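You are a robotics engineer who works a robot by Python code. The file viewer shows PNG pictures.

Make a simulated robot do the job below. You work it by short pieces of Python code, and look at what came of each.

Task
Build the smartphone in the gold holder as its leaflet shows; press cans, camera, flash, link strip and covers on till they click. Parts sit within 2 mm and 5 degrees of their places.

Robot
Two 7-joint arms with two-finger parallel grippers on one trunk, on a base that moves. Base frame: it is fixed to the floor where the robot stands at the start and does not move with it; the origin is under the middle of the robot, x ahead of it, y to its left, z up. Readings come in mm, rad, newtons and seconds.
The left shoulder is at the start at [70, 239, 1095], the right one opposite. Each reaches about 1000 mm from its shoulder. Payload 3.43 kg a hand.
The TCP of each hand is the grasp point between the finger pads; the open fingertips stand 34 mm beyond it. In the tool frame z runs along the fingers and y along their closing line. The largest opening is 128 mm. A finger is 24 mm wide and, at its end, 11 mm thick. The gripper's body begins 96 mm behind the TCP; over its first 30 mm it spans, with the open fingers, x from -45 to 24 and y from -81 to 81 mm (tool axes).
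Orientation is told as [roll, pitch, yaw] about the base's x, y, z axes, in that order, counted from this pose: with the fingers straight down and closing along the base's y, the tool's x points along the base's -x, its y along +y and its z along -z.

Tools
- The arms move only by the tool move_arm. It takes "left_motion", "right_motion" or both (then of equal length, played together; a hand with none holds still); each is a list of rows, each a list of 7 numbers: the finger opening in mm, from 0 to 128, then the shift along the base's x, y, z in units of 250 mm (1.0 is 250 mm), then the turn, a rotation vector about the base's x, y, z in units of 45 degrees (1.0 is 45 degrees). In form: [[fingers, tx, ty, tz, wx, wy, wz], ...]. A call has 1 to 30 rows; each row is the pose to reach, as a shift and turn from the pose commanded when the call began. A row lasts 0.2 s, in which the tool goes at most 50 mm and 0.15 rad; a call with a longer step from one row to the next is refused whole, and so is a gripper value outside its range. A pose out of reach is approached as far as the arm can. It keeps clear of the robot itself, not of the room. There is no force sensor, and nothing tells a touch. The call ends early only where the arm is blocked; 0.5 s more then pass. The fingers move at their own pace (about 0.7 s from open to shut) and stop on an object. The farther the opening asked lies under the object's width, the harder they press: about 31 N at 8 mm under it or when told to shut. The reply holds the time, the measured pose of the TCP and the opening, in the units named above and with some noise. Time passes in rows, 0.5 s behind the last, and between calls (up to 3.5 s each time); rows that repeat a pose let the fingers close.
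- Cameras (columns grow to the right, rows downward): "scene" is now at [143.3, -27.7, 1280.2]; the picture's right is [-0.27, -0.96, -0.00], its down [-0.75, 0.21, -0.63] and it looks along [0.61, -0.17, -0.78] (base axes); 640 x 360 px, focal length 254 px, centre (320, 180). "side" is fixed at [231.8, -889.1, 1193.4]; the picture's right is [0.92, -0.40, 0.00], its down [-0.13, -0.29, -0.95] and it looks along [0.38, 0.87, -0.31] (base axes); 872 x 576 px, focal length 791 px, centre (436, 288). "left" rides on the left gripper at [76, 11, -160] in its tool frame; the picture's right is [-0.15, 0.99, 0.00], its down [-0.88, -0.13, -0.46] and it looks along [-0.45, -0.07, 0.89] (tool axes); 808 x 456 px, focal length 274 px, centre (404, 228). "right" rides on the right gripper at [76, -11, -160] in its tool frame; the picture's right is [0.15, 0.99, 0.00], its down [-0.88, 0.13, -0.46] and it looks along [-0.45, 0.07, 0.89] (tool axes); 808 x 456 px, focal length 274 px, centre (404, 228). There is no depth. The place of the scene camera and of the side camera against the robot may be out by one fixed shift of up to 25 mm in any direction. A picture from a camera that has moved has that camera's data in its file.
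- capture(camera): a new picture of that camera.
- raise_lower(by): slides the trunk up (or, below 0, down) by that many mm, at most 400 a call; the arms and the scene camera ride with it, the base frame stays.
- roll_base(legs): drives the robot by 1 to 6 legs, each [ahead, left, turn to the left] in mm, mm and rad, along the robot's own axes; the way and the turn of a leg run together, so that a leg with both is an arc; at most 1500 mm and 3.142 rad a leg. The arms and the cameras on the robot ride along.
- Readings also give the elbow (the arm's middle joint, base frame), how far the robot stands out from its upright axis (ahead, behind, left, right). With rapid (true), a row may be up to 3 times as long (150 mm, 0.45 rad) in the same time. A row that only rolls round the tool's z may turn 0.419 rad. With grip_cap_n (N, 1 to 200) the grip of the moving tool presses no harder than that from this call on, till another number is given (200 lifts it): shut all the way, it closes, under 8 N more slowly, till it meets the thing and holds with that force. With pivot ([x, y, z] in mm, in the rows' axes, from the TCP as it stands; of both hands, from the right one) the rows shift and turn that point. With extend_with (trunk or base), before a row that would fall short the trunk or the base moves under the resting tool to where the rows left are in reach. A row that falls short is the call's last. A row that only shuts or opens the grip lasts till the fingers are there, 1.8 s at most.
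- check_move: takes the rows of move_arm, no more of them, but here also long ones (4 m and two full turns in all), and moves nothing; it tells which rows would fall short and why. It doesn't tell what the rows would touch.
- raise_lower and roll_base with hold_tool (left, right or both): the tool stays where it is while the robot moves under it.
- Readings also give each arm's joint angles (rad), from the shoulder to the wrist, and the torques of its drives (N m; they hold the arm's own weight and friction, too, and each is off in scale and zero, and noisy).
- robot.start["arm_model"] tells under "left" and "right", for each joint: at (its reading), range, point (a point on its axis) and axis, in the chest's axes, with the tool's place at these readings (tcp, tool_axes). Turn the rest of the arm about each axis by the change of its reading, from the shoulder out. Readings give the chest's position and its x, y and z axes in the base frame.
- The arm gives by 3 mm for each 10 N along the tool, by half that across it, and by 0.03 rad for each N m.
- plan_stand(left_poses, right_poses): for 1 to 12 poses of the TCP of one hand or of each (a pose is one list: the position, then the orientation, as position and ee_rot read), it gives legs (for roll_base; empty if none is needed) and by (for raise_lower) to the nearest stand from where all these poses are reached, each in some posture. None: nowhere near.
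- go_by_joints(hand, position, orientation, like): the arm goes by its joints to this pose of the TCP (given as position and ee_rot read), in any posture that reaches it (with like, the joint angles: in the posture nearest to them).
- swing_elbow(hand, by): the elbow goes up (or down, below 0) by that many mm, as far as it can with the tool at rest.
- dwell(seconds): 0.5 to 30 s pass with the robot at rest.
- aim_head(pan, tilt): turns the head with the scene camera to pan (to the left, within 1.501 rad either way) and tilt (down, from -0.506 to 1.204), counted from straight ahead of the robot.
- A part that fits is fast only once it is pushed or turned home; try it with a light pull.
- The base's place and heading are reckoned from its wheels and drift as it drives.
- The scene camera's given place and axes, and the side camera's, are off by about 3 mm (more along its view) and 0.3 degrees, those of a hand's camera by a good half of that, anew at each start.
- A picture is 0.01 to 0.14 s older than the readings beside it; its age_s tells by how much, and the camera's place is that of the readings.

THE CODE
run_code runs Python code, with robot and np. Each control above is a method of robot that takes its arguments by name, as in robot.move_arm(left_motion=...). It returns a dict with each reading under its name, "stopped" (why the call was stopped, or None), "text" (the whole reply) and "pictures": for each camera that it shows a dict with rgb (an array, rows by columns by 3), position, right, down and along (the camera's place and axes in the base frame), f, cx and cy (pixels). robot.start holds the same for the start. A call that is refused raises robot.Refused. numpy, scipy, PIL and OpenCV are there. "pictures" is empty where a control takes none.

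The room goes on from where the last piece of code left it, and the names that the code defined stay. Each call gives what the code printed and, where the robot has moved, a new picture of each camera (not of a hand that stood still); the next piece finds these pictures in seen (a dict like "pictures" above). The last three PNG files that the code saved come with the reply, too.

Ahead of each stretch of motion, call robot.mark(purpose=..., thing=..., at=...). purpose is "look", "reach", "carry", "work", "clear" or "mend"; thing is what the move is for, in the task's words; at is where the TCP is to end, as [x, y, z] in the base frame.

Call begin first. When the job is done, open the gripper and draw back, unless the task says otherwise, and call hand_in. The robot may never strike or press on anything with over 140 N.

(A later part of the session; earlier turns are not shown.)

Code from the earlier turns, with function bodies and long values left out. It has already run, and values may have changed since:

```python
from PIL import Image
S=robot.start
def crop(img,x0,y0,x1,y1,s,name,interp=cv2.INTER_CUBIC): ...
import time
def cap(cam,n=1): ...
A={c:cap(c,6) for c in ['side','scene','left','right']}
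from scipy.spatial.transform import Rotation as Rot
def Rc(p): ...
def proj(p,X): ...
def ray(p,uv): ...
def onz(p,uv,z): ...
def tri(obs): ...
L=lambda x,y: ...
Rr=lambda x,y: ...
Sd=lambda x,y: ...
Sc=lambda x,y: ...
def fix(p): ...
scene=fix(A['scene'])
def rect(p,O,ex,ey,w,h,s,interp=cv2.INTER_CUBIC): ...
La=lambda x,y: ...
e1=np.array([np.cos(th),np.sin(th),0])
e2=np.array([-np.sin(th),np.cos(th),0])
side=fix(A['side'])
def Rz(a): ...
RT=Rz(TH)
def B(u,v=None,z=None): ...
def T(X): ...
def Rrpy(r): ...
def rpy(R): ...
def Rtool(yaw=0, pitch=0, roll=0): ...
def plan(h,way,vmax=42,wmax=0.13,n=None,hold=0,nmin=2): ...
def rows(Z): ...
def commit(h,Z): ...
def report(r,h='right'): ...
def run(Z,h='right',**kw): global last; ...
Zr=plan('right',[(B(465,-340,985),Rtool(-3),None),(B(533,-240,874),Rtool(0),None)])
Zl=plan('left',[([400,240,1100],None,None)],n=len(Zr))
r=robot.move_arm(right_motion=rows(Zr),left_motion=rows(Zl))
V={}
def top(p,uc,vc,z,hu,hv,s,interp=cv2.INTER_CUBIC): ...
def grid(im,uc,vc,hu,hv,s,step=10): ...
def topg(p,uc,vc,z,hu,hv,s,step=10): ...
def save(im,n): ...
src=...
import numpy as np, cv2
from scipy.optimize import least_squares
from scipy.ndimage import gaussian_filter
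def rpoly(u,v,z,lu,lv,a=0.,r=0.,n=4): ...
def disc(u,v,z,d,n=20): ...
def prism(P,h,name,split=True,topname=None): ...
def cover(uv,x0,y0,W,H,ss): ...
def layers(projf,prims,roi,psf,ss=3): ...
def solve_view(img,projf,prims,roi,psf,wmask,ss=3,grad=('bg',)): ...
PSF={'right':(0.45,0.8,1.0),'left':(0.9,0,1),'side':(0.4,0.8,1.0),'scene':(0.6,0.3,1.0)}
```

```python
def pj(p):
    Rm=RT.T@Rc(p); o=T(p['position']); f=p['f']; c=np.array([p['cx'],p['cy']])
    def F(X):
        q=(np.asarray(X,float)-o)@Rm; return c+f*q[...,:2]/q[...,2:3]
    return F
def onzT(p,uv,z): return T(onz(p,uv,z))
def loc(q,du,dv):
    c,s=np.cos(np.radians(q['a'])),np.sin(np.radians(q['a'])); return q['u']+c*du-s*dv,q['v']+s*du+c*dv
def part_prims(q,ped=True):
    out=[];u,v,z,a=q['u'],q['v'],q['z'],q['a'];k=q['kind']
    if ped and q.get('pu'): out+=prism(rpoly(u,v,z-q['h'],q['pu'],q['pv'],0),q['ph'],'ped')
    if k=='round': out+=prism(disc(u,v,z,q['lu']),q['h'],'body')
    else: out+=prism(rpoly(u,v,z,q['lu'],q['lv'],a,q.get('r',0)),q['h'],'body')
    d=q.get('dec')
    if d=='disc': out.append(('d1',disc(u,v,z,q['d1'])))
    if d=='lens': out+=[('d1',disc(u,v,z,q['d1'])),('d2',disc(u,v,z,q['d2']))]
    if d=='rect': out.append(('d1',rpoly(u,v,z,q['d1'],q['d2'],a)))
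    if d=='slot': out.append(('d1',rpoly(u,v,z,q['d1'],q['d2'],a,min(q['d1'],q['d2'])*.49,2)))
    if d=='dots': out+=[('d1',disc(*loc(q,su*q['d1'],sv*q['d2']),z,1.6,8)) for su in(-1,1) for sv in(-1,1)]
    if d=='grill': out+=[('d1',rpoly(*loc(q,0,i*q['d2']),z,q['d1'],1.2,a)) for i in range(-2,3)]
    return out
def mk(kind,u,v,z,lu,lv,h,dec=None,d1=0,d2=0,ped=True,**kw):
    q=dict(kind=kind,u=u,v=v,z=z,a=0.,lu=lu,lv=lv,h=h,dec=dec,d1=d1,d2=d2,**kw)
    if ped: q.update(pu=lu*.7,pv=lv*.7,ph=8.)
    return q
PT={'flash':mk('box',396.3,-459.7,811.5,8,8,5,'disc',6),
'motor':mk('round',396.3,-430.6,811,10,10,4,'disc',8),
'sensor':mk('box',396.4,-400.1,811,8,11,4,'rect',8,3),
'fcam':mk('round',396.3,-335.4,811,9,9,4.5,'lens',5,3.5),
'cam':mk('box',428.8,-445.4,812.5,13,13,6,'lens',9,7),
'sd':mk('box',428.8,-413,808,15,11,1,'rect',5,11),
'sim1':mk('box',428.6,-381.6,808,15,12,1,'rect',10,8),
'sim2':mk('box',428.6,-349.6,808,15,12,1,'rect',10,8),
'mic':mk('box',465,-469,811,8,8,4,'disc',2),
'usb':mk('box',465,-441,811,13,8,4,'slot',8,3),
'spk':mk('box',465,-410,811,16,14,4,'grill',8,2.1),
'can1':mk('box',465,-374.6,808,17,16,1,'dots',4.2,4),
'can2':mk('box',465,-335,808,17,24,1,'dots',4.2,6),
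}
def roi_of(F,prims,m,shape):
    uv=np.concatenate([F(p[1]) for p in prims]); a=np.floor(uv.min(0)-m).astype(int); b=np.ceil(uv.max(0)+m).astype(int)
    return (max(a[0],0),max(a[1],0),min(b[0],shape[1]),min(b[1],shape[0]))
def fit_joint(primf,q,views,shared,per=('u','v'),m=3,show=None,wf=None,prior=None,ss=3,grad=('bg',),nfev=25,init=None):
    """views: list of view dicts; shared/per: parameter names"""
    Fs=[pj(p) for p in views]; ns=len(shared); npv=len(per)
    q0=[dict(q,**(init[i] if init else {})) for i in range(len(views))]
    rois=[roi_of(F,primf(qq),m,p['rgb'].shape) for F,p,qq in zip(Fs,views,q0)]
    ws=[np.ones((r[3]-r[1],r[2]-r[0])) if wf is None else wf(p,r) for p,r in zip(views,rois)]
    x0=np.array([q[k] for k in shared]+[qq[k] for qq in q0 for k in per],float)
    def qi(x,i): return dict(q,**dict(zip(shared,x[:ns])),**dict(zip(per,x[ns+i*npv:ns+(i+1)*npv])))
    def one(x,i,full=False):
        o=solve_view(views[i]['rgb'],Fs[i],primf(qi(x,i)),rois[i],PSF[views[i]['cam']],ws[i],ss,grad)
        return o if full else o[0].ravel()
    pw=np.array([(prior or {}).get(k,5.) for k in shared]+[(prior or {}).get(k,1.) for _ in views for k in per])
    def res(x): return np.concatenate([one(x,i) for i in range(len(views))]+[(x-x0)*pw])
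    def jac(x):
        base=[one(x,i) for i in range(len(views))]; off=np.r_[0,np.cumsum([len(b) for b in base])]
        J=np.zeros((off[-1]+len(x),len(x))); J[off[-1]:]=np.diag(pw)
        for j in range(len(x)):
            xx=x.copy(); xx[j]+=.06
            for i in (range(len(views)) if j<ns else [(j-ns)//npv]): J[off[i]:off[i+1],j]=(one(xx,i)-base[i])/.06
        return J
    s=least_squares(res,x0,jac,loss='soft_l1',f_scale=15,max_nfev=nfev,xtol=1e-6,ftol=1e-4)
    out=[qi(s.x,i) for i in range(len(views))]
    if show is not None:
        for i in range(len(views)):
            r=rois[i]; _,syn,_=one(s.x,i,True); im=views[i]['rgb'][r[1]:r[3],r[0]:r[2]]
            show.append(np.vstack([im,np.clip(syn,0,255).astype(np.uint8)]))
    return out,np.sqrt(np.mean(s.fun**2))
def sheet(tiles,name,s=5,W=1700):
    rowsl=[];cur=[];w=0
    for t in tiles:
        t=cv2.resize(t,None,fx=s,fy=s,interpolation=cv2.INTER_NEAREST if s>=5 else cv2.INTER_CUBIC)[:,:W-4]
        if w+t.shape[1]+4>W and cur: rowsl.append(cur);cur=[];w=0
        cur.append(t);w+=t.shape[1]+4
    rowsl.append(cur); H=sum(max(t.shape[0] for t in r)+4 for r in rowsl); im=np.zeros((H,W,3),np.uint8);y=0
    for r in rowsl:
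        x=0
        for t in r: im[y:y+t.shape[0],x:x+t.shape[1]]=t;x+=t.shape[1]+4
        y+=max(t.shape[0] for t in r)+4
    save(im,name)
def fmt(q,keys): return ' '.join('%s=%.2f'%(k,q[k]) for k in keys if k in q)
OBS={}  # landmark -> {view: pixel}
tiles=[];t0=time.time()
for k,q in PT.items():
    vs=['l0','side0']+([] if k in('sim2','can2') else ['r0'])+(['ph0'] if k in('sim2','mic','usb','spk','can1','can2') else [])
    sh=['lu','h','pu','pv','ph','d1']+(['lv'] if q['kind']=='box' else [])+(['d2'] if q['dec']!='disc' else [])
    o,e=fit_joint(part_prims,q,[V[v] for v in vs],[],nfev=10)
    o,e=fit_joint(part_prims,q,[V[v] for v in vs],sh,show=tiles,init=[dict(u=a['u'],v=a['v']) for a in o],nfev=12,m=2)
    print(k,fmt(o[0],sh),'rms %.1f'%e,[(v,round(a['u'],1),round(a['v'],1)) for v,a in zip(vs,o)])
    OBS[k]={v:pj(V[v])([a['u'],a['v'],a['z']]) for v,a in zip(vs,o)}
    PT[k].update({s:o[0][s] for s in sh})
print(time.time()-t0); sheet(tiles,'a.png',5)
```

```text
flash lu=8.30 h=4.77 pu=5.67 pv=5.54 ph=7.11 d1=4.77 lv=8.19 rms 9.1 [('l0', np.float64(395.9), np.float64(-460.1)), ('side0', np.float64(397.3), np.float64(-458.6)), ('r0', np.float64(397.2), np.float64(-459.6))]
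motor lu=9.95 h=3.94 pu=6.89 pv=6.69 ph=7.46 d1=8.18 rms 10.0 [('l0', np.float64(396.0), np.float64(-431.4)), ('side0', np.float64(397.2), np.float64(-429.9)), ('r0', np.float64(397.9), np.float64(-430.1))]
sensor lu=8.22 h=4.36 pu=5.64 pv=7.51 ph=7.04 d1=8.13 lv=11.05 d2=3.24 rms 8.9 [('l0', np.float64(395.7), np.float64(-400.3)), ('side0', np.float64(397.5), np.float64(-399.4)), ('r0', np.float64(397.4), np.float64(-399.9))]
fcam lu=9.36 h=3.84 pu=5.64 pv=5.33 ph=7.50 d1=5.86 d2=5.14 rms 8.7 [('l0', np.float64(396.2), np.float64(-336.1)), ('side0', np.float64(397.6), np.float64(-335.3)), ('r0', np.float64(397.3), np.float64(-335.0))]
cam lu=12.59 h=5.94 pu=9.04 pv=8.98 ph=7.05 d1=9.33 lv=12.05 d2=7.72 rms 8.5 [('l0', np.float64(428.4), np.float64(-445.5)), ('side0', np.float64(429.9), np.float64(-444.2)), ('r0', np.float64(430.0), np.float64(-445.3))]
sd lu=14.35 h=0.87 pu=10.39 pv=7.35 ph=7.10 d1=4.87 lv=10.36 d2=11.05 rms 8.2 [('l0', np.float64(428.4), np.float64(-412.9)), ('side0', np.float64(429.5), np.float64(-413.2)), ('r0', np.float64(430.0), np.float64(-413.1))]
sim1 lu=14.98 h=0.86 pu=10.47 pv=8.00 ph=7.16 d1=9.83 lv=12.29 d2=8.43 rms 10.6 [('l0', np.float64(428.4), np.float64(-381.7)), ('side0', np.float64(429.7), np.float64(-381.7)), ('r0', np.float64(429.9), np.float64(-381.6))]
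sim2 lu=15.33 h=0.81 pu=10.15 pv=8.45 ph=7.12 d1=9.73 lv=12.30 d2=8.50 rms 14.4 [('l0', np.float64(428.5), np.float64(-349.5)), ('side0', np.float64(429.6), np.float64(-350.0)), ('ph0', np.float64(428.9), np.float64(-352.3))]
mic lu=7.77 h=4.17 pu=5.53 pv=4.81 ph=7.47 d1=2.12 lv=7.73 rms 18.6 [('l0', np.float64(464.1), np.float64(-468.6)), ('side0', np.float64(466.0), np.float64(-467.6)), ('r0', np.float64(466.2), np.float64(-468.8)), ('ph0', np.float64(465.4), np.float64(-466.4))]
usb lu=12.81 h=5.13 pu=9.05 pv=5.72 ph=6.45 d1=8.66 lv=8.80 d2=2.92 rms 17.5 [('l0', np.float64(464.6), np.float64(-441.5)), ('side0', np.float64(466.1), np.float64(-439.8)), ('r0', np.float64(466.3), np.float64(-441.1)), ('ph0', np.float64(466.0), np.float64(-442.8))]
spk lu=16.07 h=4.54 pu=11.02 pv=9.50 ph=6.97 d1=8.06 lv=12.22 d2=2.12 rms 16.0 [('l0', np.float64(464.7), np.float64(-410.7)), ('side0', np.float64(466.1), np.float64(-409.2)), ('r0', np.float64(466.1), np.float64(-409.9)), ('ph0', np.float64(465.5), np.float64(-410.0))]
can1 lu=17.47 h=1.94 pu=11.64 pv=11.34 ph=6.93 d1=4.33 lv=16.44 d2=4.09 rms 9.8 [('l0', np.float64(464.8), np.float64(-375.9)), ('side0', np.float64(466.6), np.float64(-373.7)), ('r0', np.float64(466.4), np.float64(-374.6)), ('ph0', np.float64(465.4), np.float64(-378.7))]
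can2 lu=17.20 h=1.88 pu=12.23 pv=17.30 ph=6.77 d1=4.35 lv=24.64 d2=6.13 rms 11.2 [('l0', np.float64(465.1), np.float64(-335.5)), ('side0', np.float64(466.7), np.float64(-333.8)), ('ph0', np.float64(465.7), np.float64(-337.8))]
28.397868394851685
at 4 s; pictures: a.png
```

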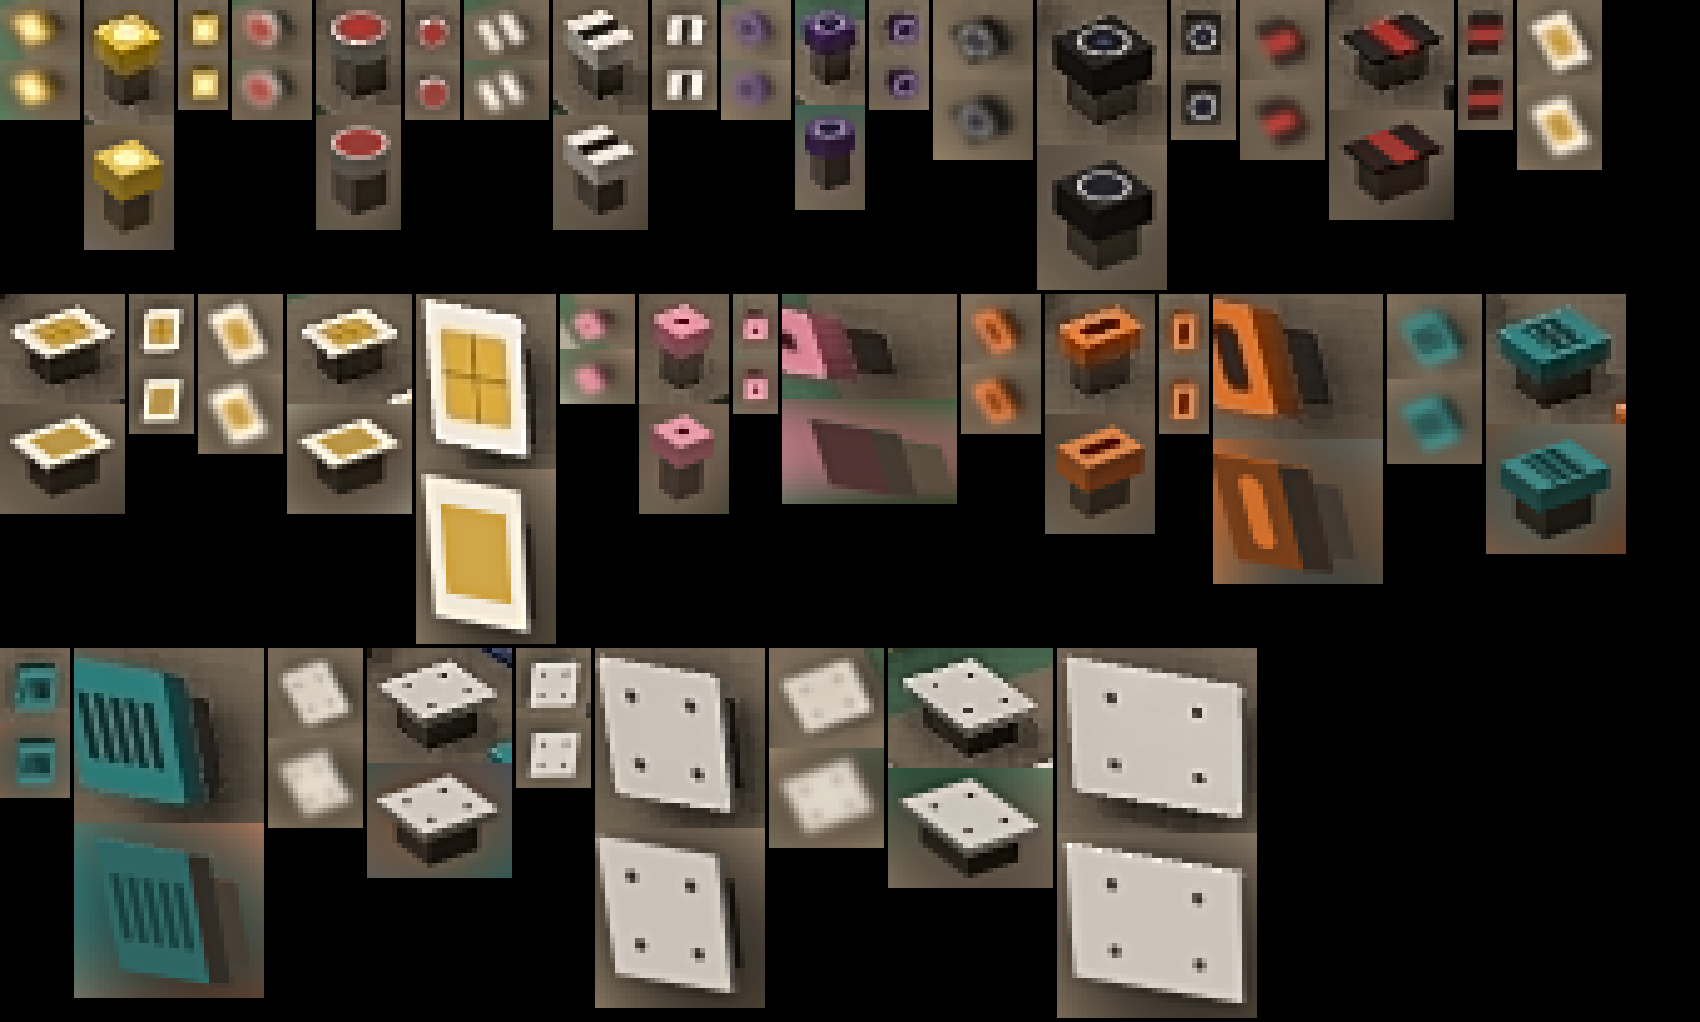

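```python
tiles=[]
for k,v0 in [('mic',-474.5),('usb',-446),('spk',-414)]:
    q=PT[k]; q.update({'mic':dict(lu=8,lv=8,h=4.2),'usb':dict(lu=13,lv=8,h=4.2),'spk':dict(lu=16,lv=14,h=4.2)}[k]); q.update(pu=q['lu']*.7,pv=q['lv']*.7,ph=7.1)
    vs=['l0','side0','r0','ph0']; sh=['lu','lv','h','pu','pv','ph','d1','d2']
    ini=[dict(zip('uv',onzT(V[v],OBS[k][v],q['z'])[:2])) for v in vs[:3]]+[dict(u=465.4,v=v0)]
    o,e=fit_joint(part_prims,q,[V[v] for v in vs],sh,show=tiles,init=ini,nfev=15,m=2)
    print(k,fmt(o[0],sh),'rms %.1f'%e,[(v,fmt(a,'uv')) for v,a in zip(vs,o)])
    OBS[k]={v:pj(V[v])([a['u'],a['v'],a['z']]) for v,a in zip(vs,o)}; PT[k].update({s:o[0][s] for s in sh})
def wallbox(q,du,dv,lu,lv,ztop,h,name): return prism(rpoly(*loc(q,du,dv),ztop,lu,lv,q['a']),h,name,split=False)
def pocket_prims(q):
    u,v,z,a=q['u'],q['v'],q['z'],q['a']
    out=[('line',rpoly(u,v,z,q['lu'],q['lv'],a)),('bg',rpoly(u,v,z,q['lu']-2*q['lw'],q['lv']-2*q['lw'],a))]
    iu=q['lu']/2+q['c'];iv=q['lv']/2+q['c'];t=q['t'];h=q['wh'];W=[]
    if q['L']==0:
        for s in(-1,1): W+=wallbox(q,s*(iu+t/2),0,t,2*(iv+t),z+h,h,'w')+wallbox(q,0,s*(iv+t/2),2*iu,t,z+h,h,'w')
    else:
        L_=q['L']
        for s in(-1,1):
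            for s2 in(-1,1): W+=wallbox(q,s*(iu+t/2),s2*(iv+t-L_/2),t,L_,z+h,h,'w')+wallbox(q,s*(iu+t-L_/2),s2*(iv+t/2),L_,t,z+h,h,'w')
    return out+[w for w in W if w[0]=='w_s']+[w for w in W if w[0]=='w']
def pk(u,v,lu,lv,L=0,z=812.,**kw): return dict(dict(u=u,v=v,z=z,a=0.,lu=lu,lv=lv,lw=1.5,c=.3,t=1.,wh=1.5,L=L),**kw)
PK={'p_motor':pk(440,-215.4,10.5,10.5),'p_sub':pk(440,-249.8,20.5,38.5,7),'p_bat':pk(486.5,-230.7,65,48.5,7),'p_main':pk(541.5,-241,43.5,66.5,7),
'p_fcam':pk(571,-220.6,8.5,8.5),'p_ear':pk(571,-241,8.5,15.5),'p_sensor':pk(571,-261.3,8.5,11.5)}
def ring_w(q,inn,out_):
    def wf(p,r):
        F=pj(p); _,M=layers(F,[('a',rpoly(q['u'],q['v'],q['z']+.5,q['lu']+2*out_,q['lv']+2*out_,q['a']))]+([('bg',rpoly(q['u'],q['v'],q['z'],q['lu']-2*inn,q['lv']-2*inn,q['a']))] if min(q['lu'],q['lv'])>2*inn else []),r,(0.3,0,1),2)
        return M[1]
    return wf
for k,q in PK.items():
    sh=['lu','lv','lw','c','t']+(['L'] if q['L'] else [])
    o,e=fit_joint(pocket_prims,q,[V['ph0']],sh+['wh'],per=('u','v','a'),show=tiles,wf=ring_w(q,4,2.2),m=2,nfev=15,prior={'wh':30})
    print(k,fmt(o[0],['u','v','a','wh']+sh),'rms %.1f'%e); PK[k]=o[0]
sheet(tiles,'a.png',5)
save(np.hstack([topg(V['l0'],505,-240,812,90,50,5.5),topg(V['r0'],505,-240,812,90,50,5.5),topg(V['side0'],505,-240,812,90,50,5.5)]),'b.png')
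```

```text
mic lu=7.58 lv=7.81 h=4.54 pu=5.23 pv=5.17 ph=7.09 d1=2.34 d2=0.00 rms 12.9 [('l0', 'u=464.32 v=-468.68'), ('side0', 'u=466.02 v=-467.54'), ('r0', 'u=466.20 v=-468.90'), ('ph0', 'u=465.28 v=-474.33')]
usb lu=13.23 lv=8.37 h=4.55 pu=9.19 pv=5.75 ph=7.01 d1=8.23 d2=3.24 rms 8.6 [('l0', 'u=464.50 v=-441.60'), ('side0', 'u=466.03 v=-439.88'), ('r0', 'u=466.26 v=-441.06'), ('ph0', 'u=465.33 v=-445.96')]
spk lu=16.26 lv=14.36 h=4.49 pu=10.95 pv=9.95 ph=7.09 d1=8.17 d2=2.17 rms 8.6 [('l0', 'u=464.63 v=-410.48'), ('side0', 'u=466.12 v=-409.02'), ('r0', 'u=466.13 v=-409.87'), ('ph0', 'u=465.38 v=-414.24')]
p_motor u=439.89 v=-215.54 a=-0.29 wh=1.87 lu=10.14 lv=10.20 lw=1.22 c=0.32 t=0.88 rms 10.1
p_sub u=439.79 v=-249.87 a=-0.13 wh=2.79 lu=20.19 lv=38.33 lw=1.16 c=0.41 t=0.84 L=6.92 rms 8.8
p_bat u=485.32 v=-230.85 a=-0.10 wh=4.93 lu=63.97 lv=49.60 lw=2.17 c=-0.31 t=0.84 L=6.90 rms 9.5
p_main u=540.75 v=-240.99 a=-0.04 wh=2.32 lu=44.55 lv=66.68 lw=1.15 c=0.35 t=1.00 L=7.06 rms 6.9
p_fcam u=570.52 v=-220.70 a=0.10 wh=0.55 lu=7.74 lv=7.74 lw=0.93 c=0.38 t=1.11 rms 7.8
p_ear u=570.72 v=-240.93 a=0.07 wh=0.92 lu=8.26 lv=15.25 lw=1.76 c=0.32 t=0.84 rms 7.9
p_sensor u=570.66 v=-261.24 a=-0.19 wh=1.25 lu=8.17 lv=11.28 lw=1.13 c=0.34 t=0.82 rms 8.4
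at 4 s; pictures: a.png, b.png
```

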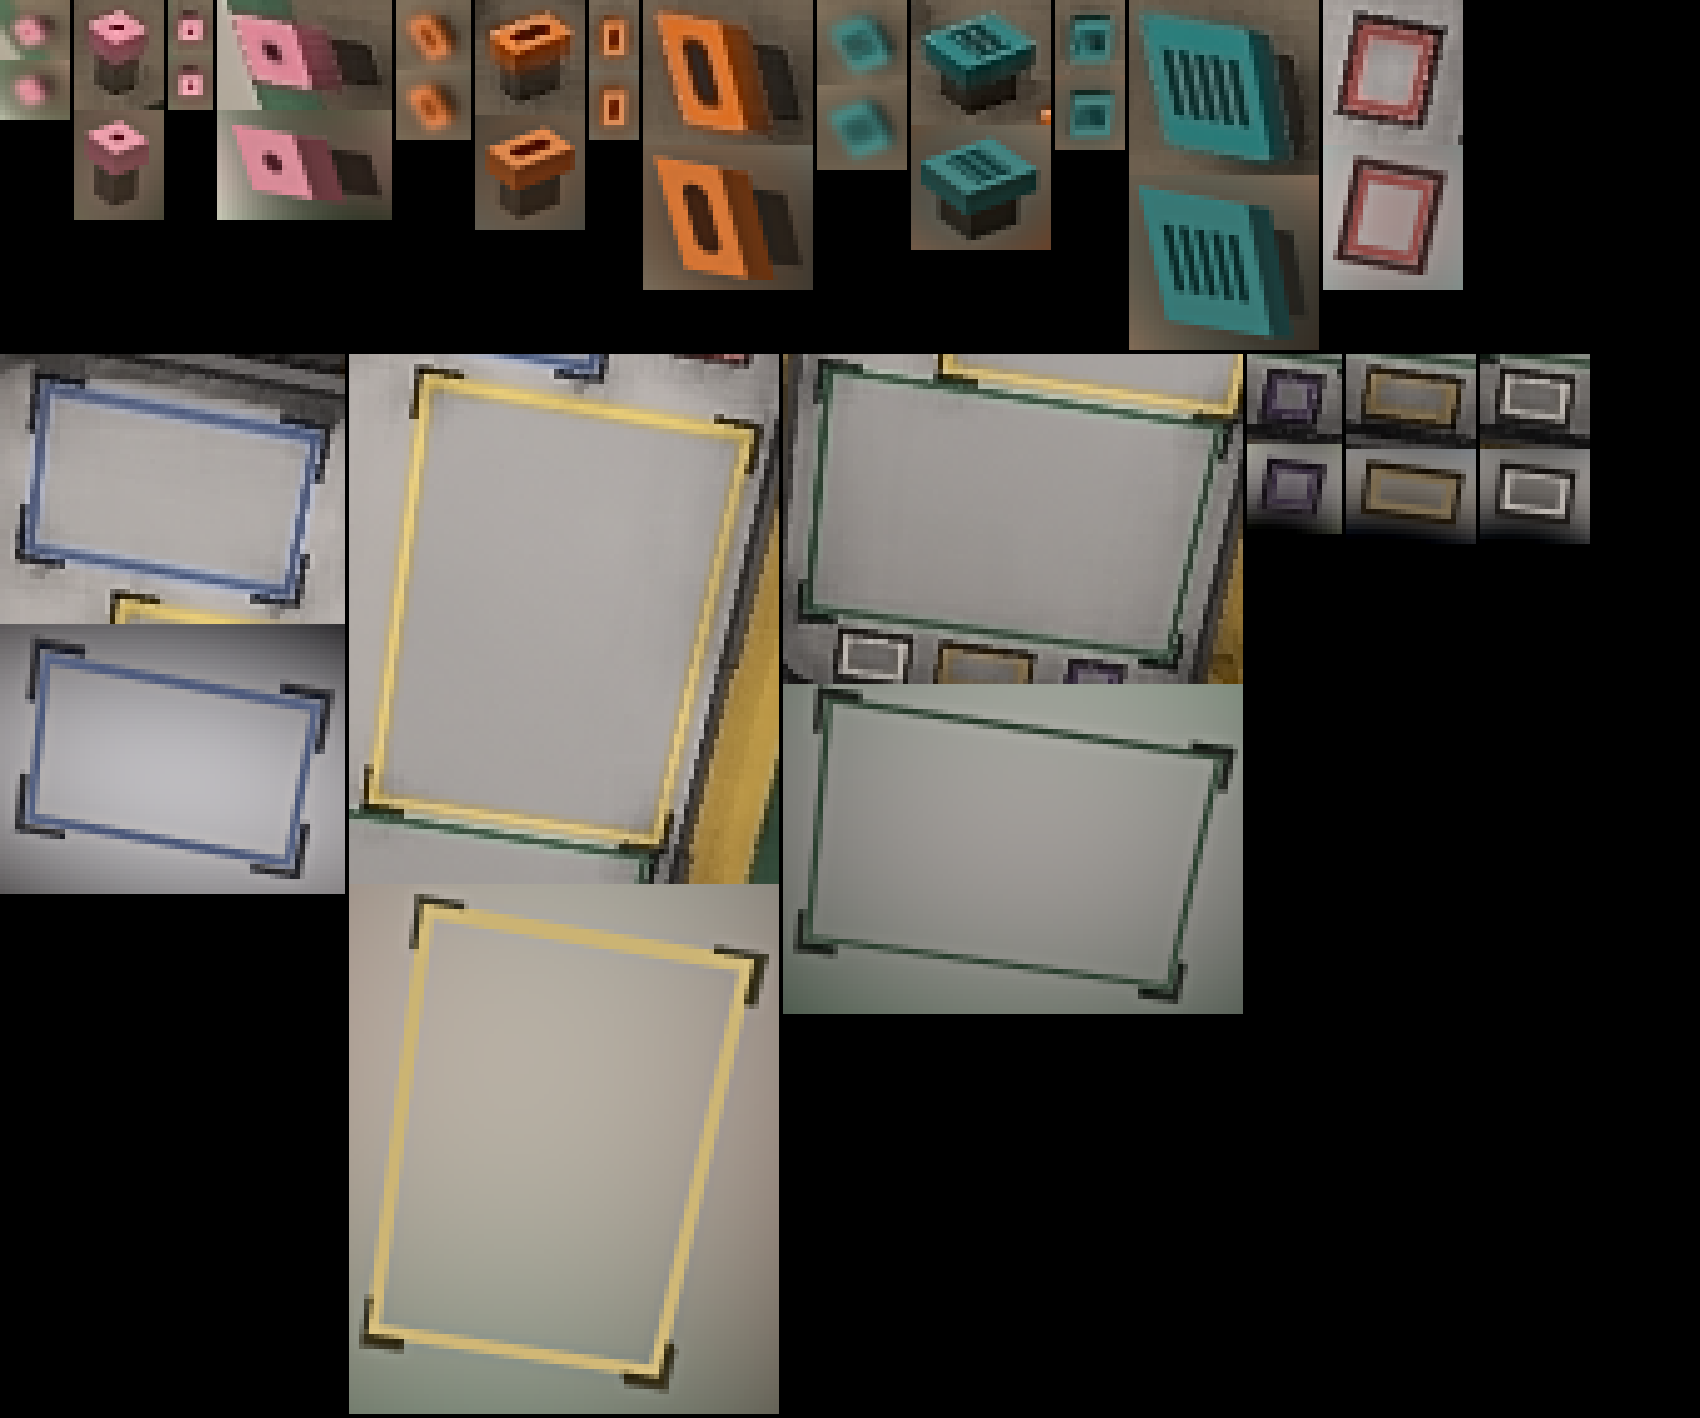

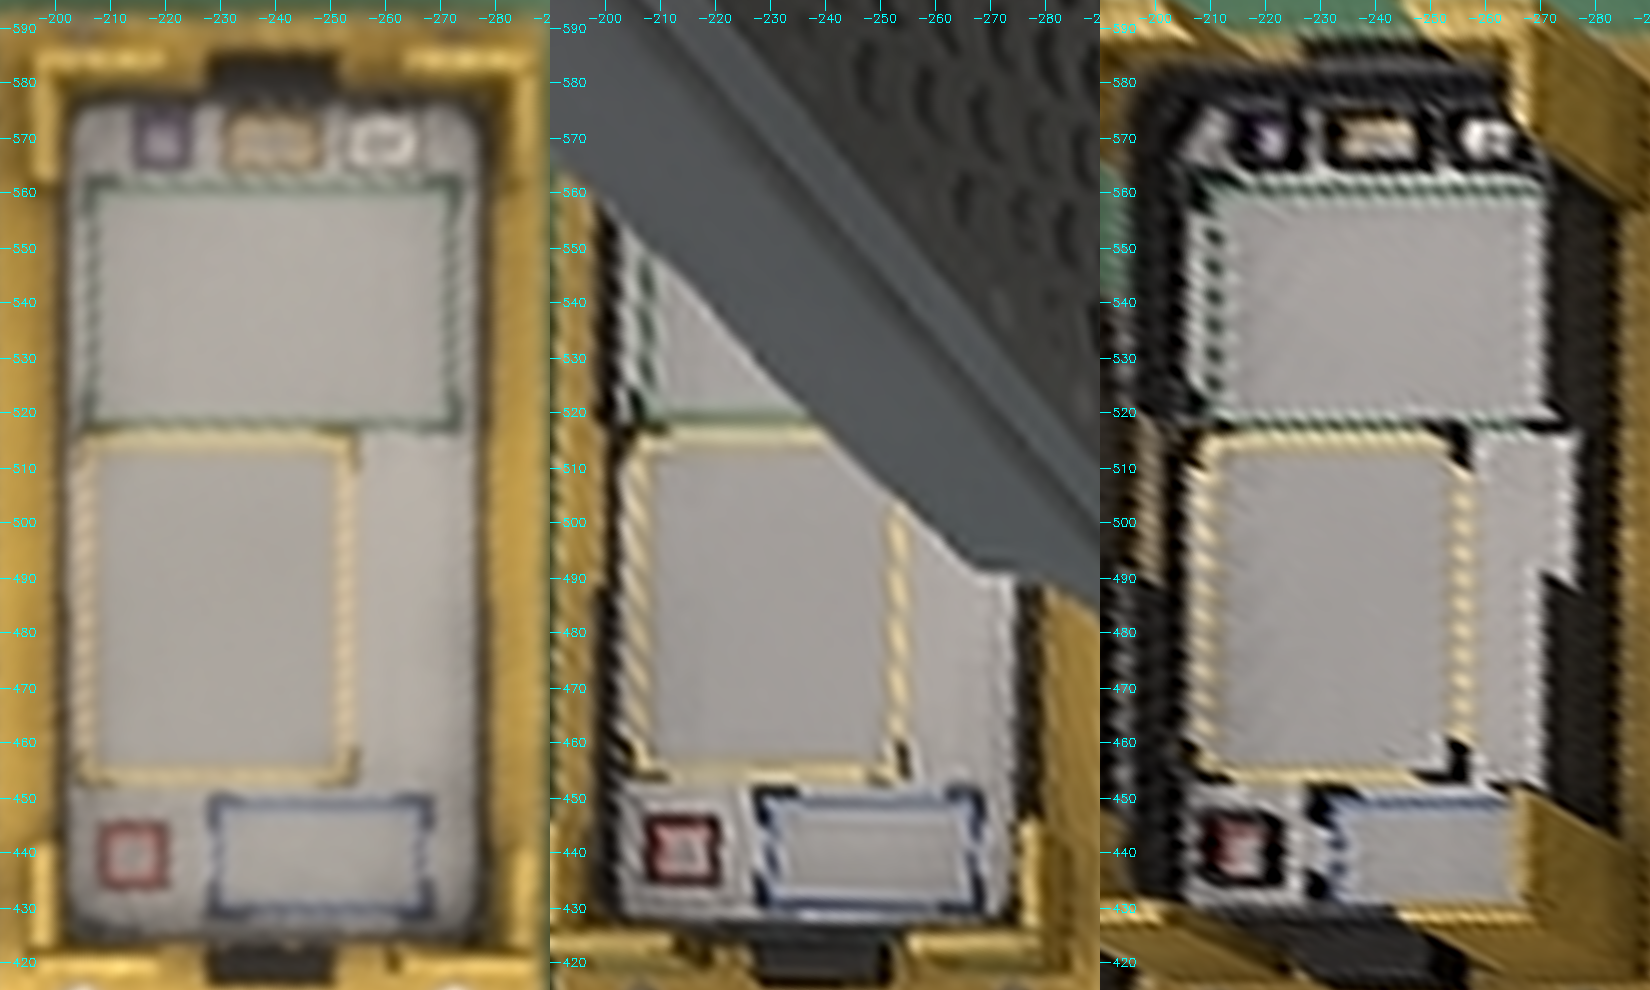

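```python
tiles=[]
for k,q in PK.items(): q.update(wh=1.3,c=.35,t=.85,a=0.)
PK['p_bat'].update(lu=63.5,lv=49.2,lw=1.7)
PK['m_sim2']=pk(506.6,-110.2,15.3,12.3,3,z=808.,wh=.6);PK['m_sim1']=pk(506.6,-132.6,15.3,12.3,3,z=808.,wh=.6);PK['m_sd']=pk(506.6,-155,15.3,11.3,3,z=808.,wh=.6)
save(np.hstack([topg(V['l0'],505,-130,808,45,50,5.5),topg(V['r0'],505,-130,808,45,50,5.5),topg(V['side0'],505,-130,808,45,50,5.5)]),'b.png')
def search(primf,q,p,wf=None,rng=4,step=1.,m=2):
    F=pj(p); best=[]
    big=dict(q); 
    for du in np.arange(-rng,rng+.1,step):
        for dv in np.arange(-rng,rng+.1,step):
            qq=dict(q,u=q['u']+du,v=q['v']+dv); pr=primf(qq); r=roi_of(F,pr,m,p['rgb'].shape)
            w=np.ones((r[3]-r[1],r[2]-r[0])) if wf is None else wf(qq)(p,r)
            e=solve_view(p['rgb'],F,pr,r,PSF[p['cam']],w,2)[0]; I=p['rgb'][r[1]:r[3],r[0]:r[2]].reshape(-1,3).astype(float); ww=w.ravel()[:,None]
            mu=(I*ww**2).sum(0)/(ww**2).sum(); best.append(((e**2).sum()/(((I-mu)*ww)**2).sum(),du,dv))
    b=min(best); return dict(q,u=q['u']+b[1],v=q['v']+b[2])
vis={'p_motor':['ph0','l0','r0','side0'],'p_sub':['ph0','l0','r0'],'p_bat':['ph0','l0','side0'],'p_main':['ph0','l0'],'p_fcam':['ph0','l0'],'p_ear':['ph0','l0','side0'],'p_sensor':['ph0','l0'],
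'm_sim2':['ph0','l0','r0','side0'],'m_sim1':['ph0','l0','r0','side0'],'m_sd':['ph0','l0','r0','side0']}
for k,vs in vis.items():
    OBS[k]={};line=[]
    for v in vs:
        q=PK[k]; big=q['lu']>19
        if v!='ph0': q=search(pocket_prims,q,V[v],lambda qq:ring_w(qq,4,2.2),rng=(2 if big else 6 if k[0]=='m' else 3),step=1.5 if k[0]=='m' else 1)
        o,e=fit_joint(pocket_prims,q,[V[v]],[],show=tiles,wf=ring_w(q,4,2.2),m=2,nfev=12); a=o[0]
        OBS[k][v]=pj(V[v])([a['u'],a['v'],a['z']]); line.append((v,fmt(a,'uv'),round(float(e),1)))
    print(k,line)
sheet(tiles,'a.png',4)
```

```text
p_motor [('ph0', 'u=439.86 v=-215.48', 10.9), ('l0', 'u=439.35 v=-214.05', 3.4), ('r0', 'u=440.14 v=-214.39', 5.6), ('side0', 'u=439.90 v=-216.76', 9.0)]
p_sub [('ph0', 'u=439.81 v=-249.88', 9.5), ('l0', 'u=438.95 v=-248.22', 3.8), ('r0', 'u=439.92 v=-248.78', 7.9)]
p_bat [('ph0', 'u=485.55 v=-230.72', 10.4), ('l0', 'u=484.39 v=-229.36', 4.1), ('side0', 'u=485.47 v=-231.14', 14.3)]
p_main [('ph0', 'u=540.76 v=-241.00', 8.9), ('l0', 'u=539.56 v=-239.32', 4.0)]
p_fcam [('ph0', 'u=570.39 v=-220.72', 9.6), ('l0', 'u=569.04 v=-219.47', 3.0)]
p_ear [('ph0', 'u=570.66 v=-240.93', 8.1), ('l0', 'u=568.70 v=-239.51', 3.4), ('side0', 'u=568.88 v=-242.21', 10.5)]
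p_sensor [('ph0', 'u=570.65 v=-261.24', 8.0), ('l0', 'u=568.93 v=-259.61', 4.2)]
m_sim2 [('ph0', 'u=506.84 v=-110.35', 14.0), ('l0', 'u=501.60 v=-114.71', 3.8), ('r0', 'u=506.67 v=-109.93', 9.3), ('side0', 'u=501.89 v=-106.05', 9.7)]
m_sim1 [('ph0', 'u=506.83 v=-132.56', 13.6), ('l0', 'u=501.05 v=-127.67', 3.5), ('r0', 'u=506.49 v=-132.11', 9.8), ('side0', 'u=507.18 v=-134.13', 15.7)]
m_sd [('ph0', 'u=506.75 v=-154.76', 14.5), ('l0', 'u=505.65 v=-154.24', 4.5), ('r0', 'u=506.46 v=-154.31', 7.9), ('side0', 'u=506.61 v=-156.23', 16.9)]
at 4 s; pictures: b.png, a.png
```

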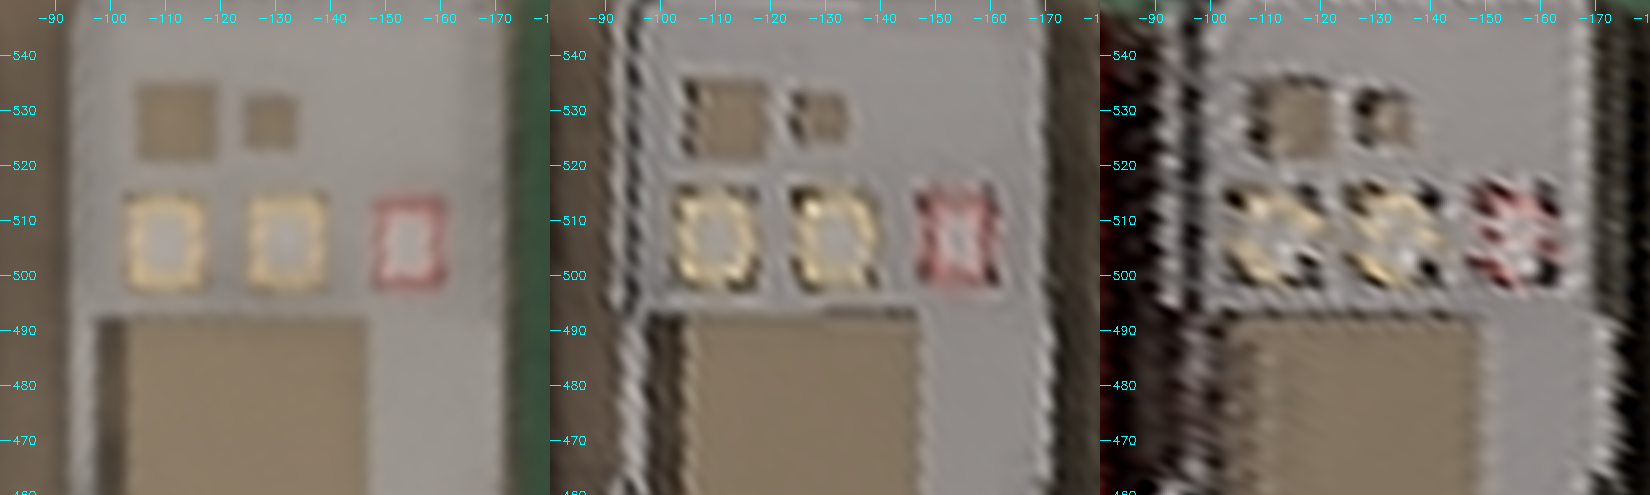

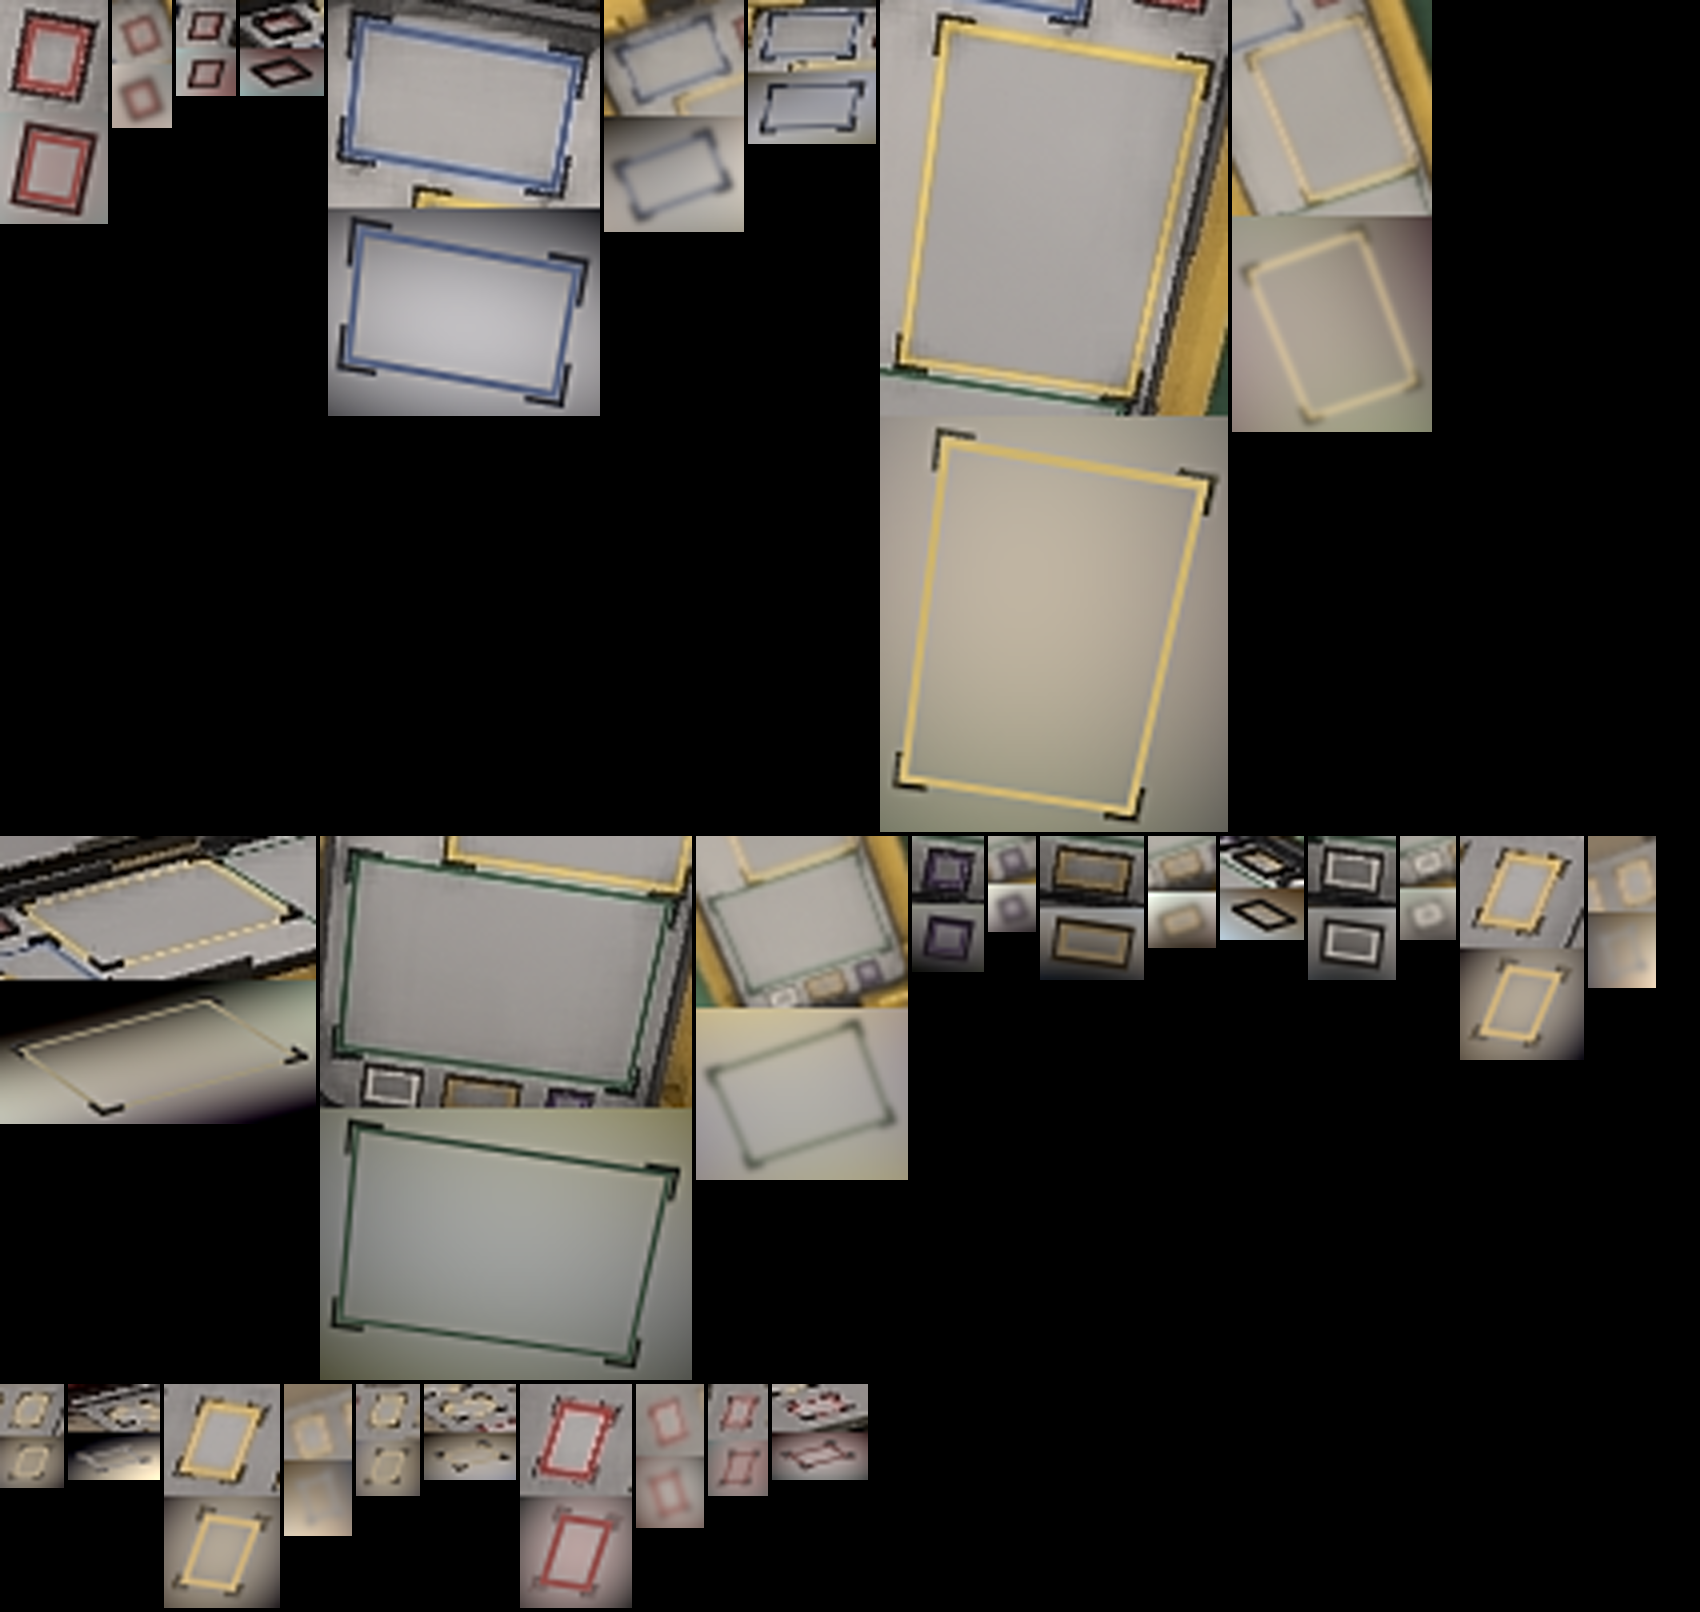

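```python
for k,v,du,dv in [('m_sim2','l0',-1,0),('m_sim1','l0',-1,0.3),('m_sim2','side0',0,-1.5)]:
    q=dict(PK[k]);q['u']+=du;q['v']+=dv
    o,e=fit_joint(pocket_prims,q,[V[v]],[],wf=ring_w(q,4,2.2),m=2,nfev=12); a=o[0]; print(k,v,fmt(a,'uv'),e)
    OBS[k][v]=pj(V[v])([a['u'],a['v'],a['z']])
V['r0']['rd']=S
for v in ['r0','ph0']:
    p=V[v]; R=Rrpy(p['rd']['right_ee_rot']); print((np.array(p['position'])-p['rd']['right_position'])@R, (R.T@Rc(p)).round(4).tolist())
CAL={c:np.zeros(6) for c in('right','left','side','scene')}
def corr(p,d,dv=None):
    R=Rc(p); d=d if dv is None else d+dv
    R2=R@Rot.from_rotvec(np.radians(d[3:6])).as_matrix()
    q=dict(p); q['position']=np.asarray(p['position'])+R@d[:3]; q['right'],q['down'],q['along']=R2.T; return q
SIG={'right':.15,'left':.2,'side':.2,'scene':.3}
def BA(extra=None,verbose=True,sv=(.15,.03)):
    global LM,DV
    lms=[k for k in OBS if len(OBS[k])>=2]; vs=sorted({v for k in lms for v in OBS[k]}); cams=['right','left','side']
    hv=[v for v in vs if V[v]['cam'] in('right','left')]
    X0=np.array([T(tri([(V[v],uv) for v,uv in OBS[k].items()])[0]) if k not in globals().get('LM',{}) else LM[k] for k in lms])
    nc=6*len(cams);nv=6*len(hv)
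    byv={v:([i for i,k in enumerate(lms) if v in OBS[k]],np.array([OBS[k][v] for k in lms if v in OBS[k]])) for v in vs}
    def un(x): return {c:x[6*i:6*i+6] for i,c in enumerate(cams)},{v:x[nc+6*i:nc+6*i+6] for i,v in enumerate(hv)},x[nc+nv:].reshape(-1,3)
    def res(x,det=False):
        C,D,X=un(x);r=[];dd={}
        for v in vs:
            i,uv=byv[v]; c=V[v]['cam']; e=pj(corr(V[v],C[c],D.get(v)))(X[i])-uv; dd[v]=e; r.append(e.ravel()/SIG[c])
        if det: return dd
        for c in cams: r.append(C[c]/([1.7]*3+[.2]*3 if c!='side' else [8]*3+[.4]*3))
        for v in hv: r.append(D[v]/([sv[0]]*3+[sv[1]]*3))
        Xd=dict(zip(lms,X))
        fl=[Xd[k][2] for k in Xd if k.startswith('p_')]; r.append((np.array(fl)-np.mean(fl))/.1)
        if extra: r.append(extra(C,D,Xd))
        return np.concatenate(r)
    x0=np.r_[np.concatenate([CAL[c] for c in cams]),np.zeros(nv),X0.ravel()]
    s=least_squares(res,x0,loss='soft_l1',f_scale=1.5)
    C,D,X=un(s.x); CAL.update(C); DV=D; LM=dict(zip(lms,X)); sd=np.sqrt(np.diag(np.linalg.inv(s.jac.T@s.jac))); Cs,Ds,Xs=un(sd)
    for c in cams: print(c,C[c].round(2),'+-',Cs[c].round(2))
    dd=res(s.x,True)
    for v in vs: print(v,'n',len(dd[v]),'rms px %.2f'%np.sqrt((dd[v]**2).mean()),D.get(v,np.zeros(6)).round(2),[(lms[i],e.round(1).tolist()) for i,e in zip(byv[v][0],dd[v]) if np.abs(e).max()>.55])
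    if verbose:
        for k,x,s_ in zip(lms,X,Xs): print(k,x.round(2),s_.round(2))
BA()
```

```text
m_sim2 l0 u=505.74 v=-110.09 3.8507608478791266
m_sim1 l0 u=506.06 v=-132.06 3.429343806451244
m_sim2 side0 u=506.62 v=-111.64 13.716546371721854
[  76.01884839  -11.18128065 -159.37096239] [[0.1461, -0.8805, -0.451], [0.9893, 0.1307, 0.0652], [0.0016, -0.4557, 0.8901]]
[  75.62486589  -11.34912591 -159.76049887] [[0.1478, -0.8799, -0.4516], [0.989, 0.1326, 0.0654], [0.0024, -0.4563, 0.8898]]
right [ 0.18 -0.45  0.39 -0.1   0.03  0.1 ] +- [1.29 1.36 1.33 0.11 0.07 0.12]
left [ 0.1   0.46 -0.17 -0.13 -0.15 -0.02] +- [1.29 1.41 1.27 0.16 0.14 0.11]
side [ 1.19 -4.53 -0.6  -0.12 -0.1   0.01] +- [2.19 2.12 1.94 0.14 0.1  0.15]
l0 n 23 rms px 0.10 [ 0.  0. -0. -0. -0. -0.] []
ph0 n 16 rms px 0.03 [ 0.01 -0.01 -0.01  0.    0.    0.  ] []
r0 n 16 rms px 0.07 [-0.01  0.    0.01 -0.   -0.   -0.  ] []
side0 n 19 rms px 0.10 [0. 0. 0. 0. 0. 0.] []
flash [ 396.66 -459.54  815.54] [1.56 1.42 1.37]
motor [ 396.87 -430.6   814.92] [1.53 1.42 1.39]
sensor [ 396.85 -400.32  814.87] [1.5  1.39 1.38]
fcam [ 396.99 -336.1   814.66] [1.45 1.36 1.4 ]
cam [ 429.13 -445.25  816.49] [1.56 1.42 1.38]
sd [ 429.34 -413.29  811.29] [1.53 1.4  1.38]
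sim1 [ 429.31 -382.04  811.36] [1.51 1.39 1.39]
sim2 [ 429.32 -350.06  811.19] [1.47 1.36 1.4 ]
mic [ 464.88 -468.75  815.23] [1.59 1.42 1.37]
usb [ 464.96 -441.15  815.17] [1.56 1.41 1.37]
spk [ 465.07 -410.26  815.03] [1.53 1.39 1.37]
can1 [ 465.17 -375.39  812.3 ] [1.51 1.38 1.39]
can2 [ 465.44 -335.46  812.1 ] [1.48 1.37 1.41]
p_motor [ 440.21 -215.37  814.18] [1.39 1.31 1.51]
p_sub [ 440.08 -249.39  814.17] [1.41 1.32 1.51]
p_bat [ 485.32 -230.51  814.22] [1.43 1.32 1.51]
p_main [ 539.92 -240.71  814.18] [1.49 1.35 1.51]
p_fcam [ 569.28 -220.72  814.18] [1.52 1.35 1.51]
p_ear [ 569.42 -240.72  814.17] [1.52 1.36 1.51]
p_sensor [ 569.42 -260.78  814.18] [1.54 1.37 1.51]
m_sim2 [ 506.44 -111.66  810.61] [1.41 1.35 1.74]
m_sim1 [ 506.52 -133.58  810.5 ] [1.42 1.34 1.7 ]
m_sd [ 506.36 -155.55  810.45] [1.42 1.32 1.66]
at 4 s; pictures: none, as the robot has not moved
```

```python
V['side1']=fix(cap('side',6)); V['side1']['cam']='side'
Ms=[];Ts=[]
for v in ['r0','ph0']:
    p=V[v]; R=Rrpy(p['rd']['right_ee_rot']); Ts.append((np.array(p['position'])-p['rd']['right_position'])@R); Ms.append(R.T@Rc(p))
MT=np.mean(Ts,0); MR=Rot.from_matrix(Ms).mean().as_matrix()
def toolpose(p):   # tool pose (base) from a raw picture's camera pose
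    R=Rc(p)@MR.T; return np.asarray(p['position'])-R@MT,R
def cv_(p): 
    return corr(p,CAL[p['cam']])
def finger_edges(pos,R,gap,zt=34,L=30):
    E=[]
    for s in(-1,1):
        c=[(12,gap/2),(-12,gap/2),(-12,gap/2+11),(12,gap/2+11)]
        for i in range(4):
            a=np.array([c[i][0],s*c[i][1],zt]);b=np.array([c[(i+1)%4][0],s*c[(i+1)%4][1],zt]);E.append((a,b));E.append((a,a-[0,0,L]))
    return [(T(pos+R@a),T(pos+R@b)) for a,b in E]
def overlay(p,E,box,s,col=(0,255,255),F=None,gain=1.):
    x0,y0,x1,y1=[int(b) for b in box]; im=cv2.resize(np.clip(p['rgb'][y0:y1,x0:x1]*gain,0,255).astype(np.uint8),None,fx=s,fy=s,interpolation=cv2.INTER_CUBIC); F=F or pj(cv_(p))
    for a,b in E:
        A_=((F(a)-[x0,y0])*s-.5)*16;B_=((F(b)-[x0,y0])*s-.5)*16; cv2.line(im,tuple(int(round(t)) for t in A_),tuple(int(round(t)) for t in B_),col,1,cv2.LINE_AA,4)
    return im
E0=finger_edges(*toolpose(V['r0']),127.9); E1=finger_edges(*toolpose(V['ph0']),127.9)
save(np.hstack([overlay(V['r0'],E0,(280,165,325,225),16,gain=1.4),overlay(V['r0'],E0,(478,188,528,248),16,gain=1.4)]),'a.png')
save(np.hstack([overlay(V['side0'],E0,(350,170,398,210),16,gain=1.4),overlay(V['side0'],E0,(426,218,484,258),16,gain=1.4)]),'b.png')
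save(np.hstack([overlay(V['side1'],E1,(390,300,426,340),20,gain=1.4),overlay(V['side1'],E1,(458,340,496,380),20,gain=1.4)]),'c.png')
```

```text
at 4 s; pictures: a.png, b.png, c.png
```

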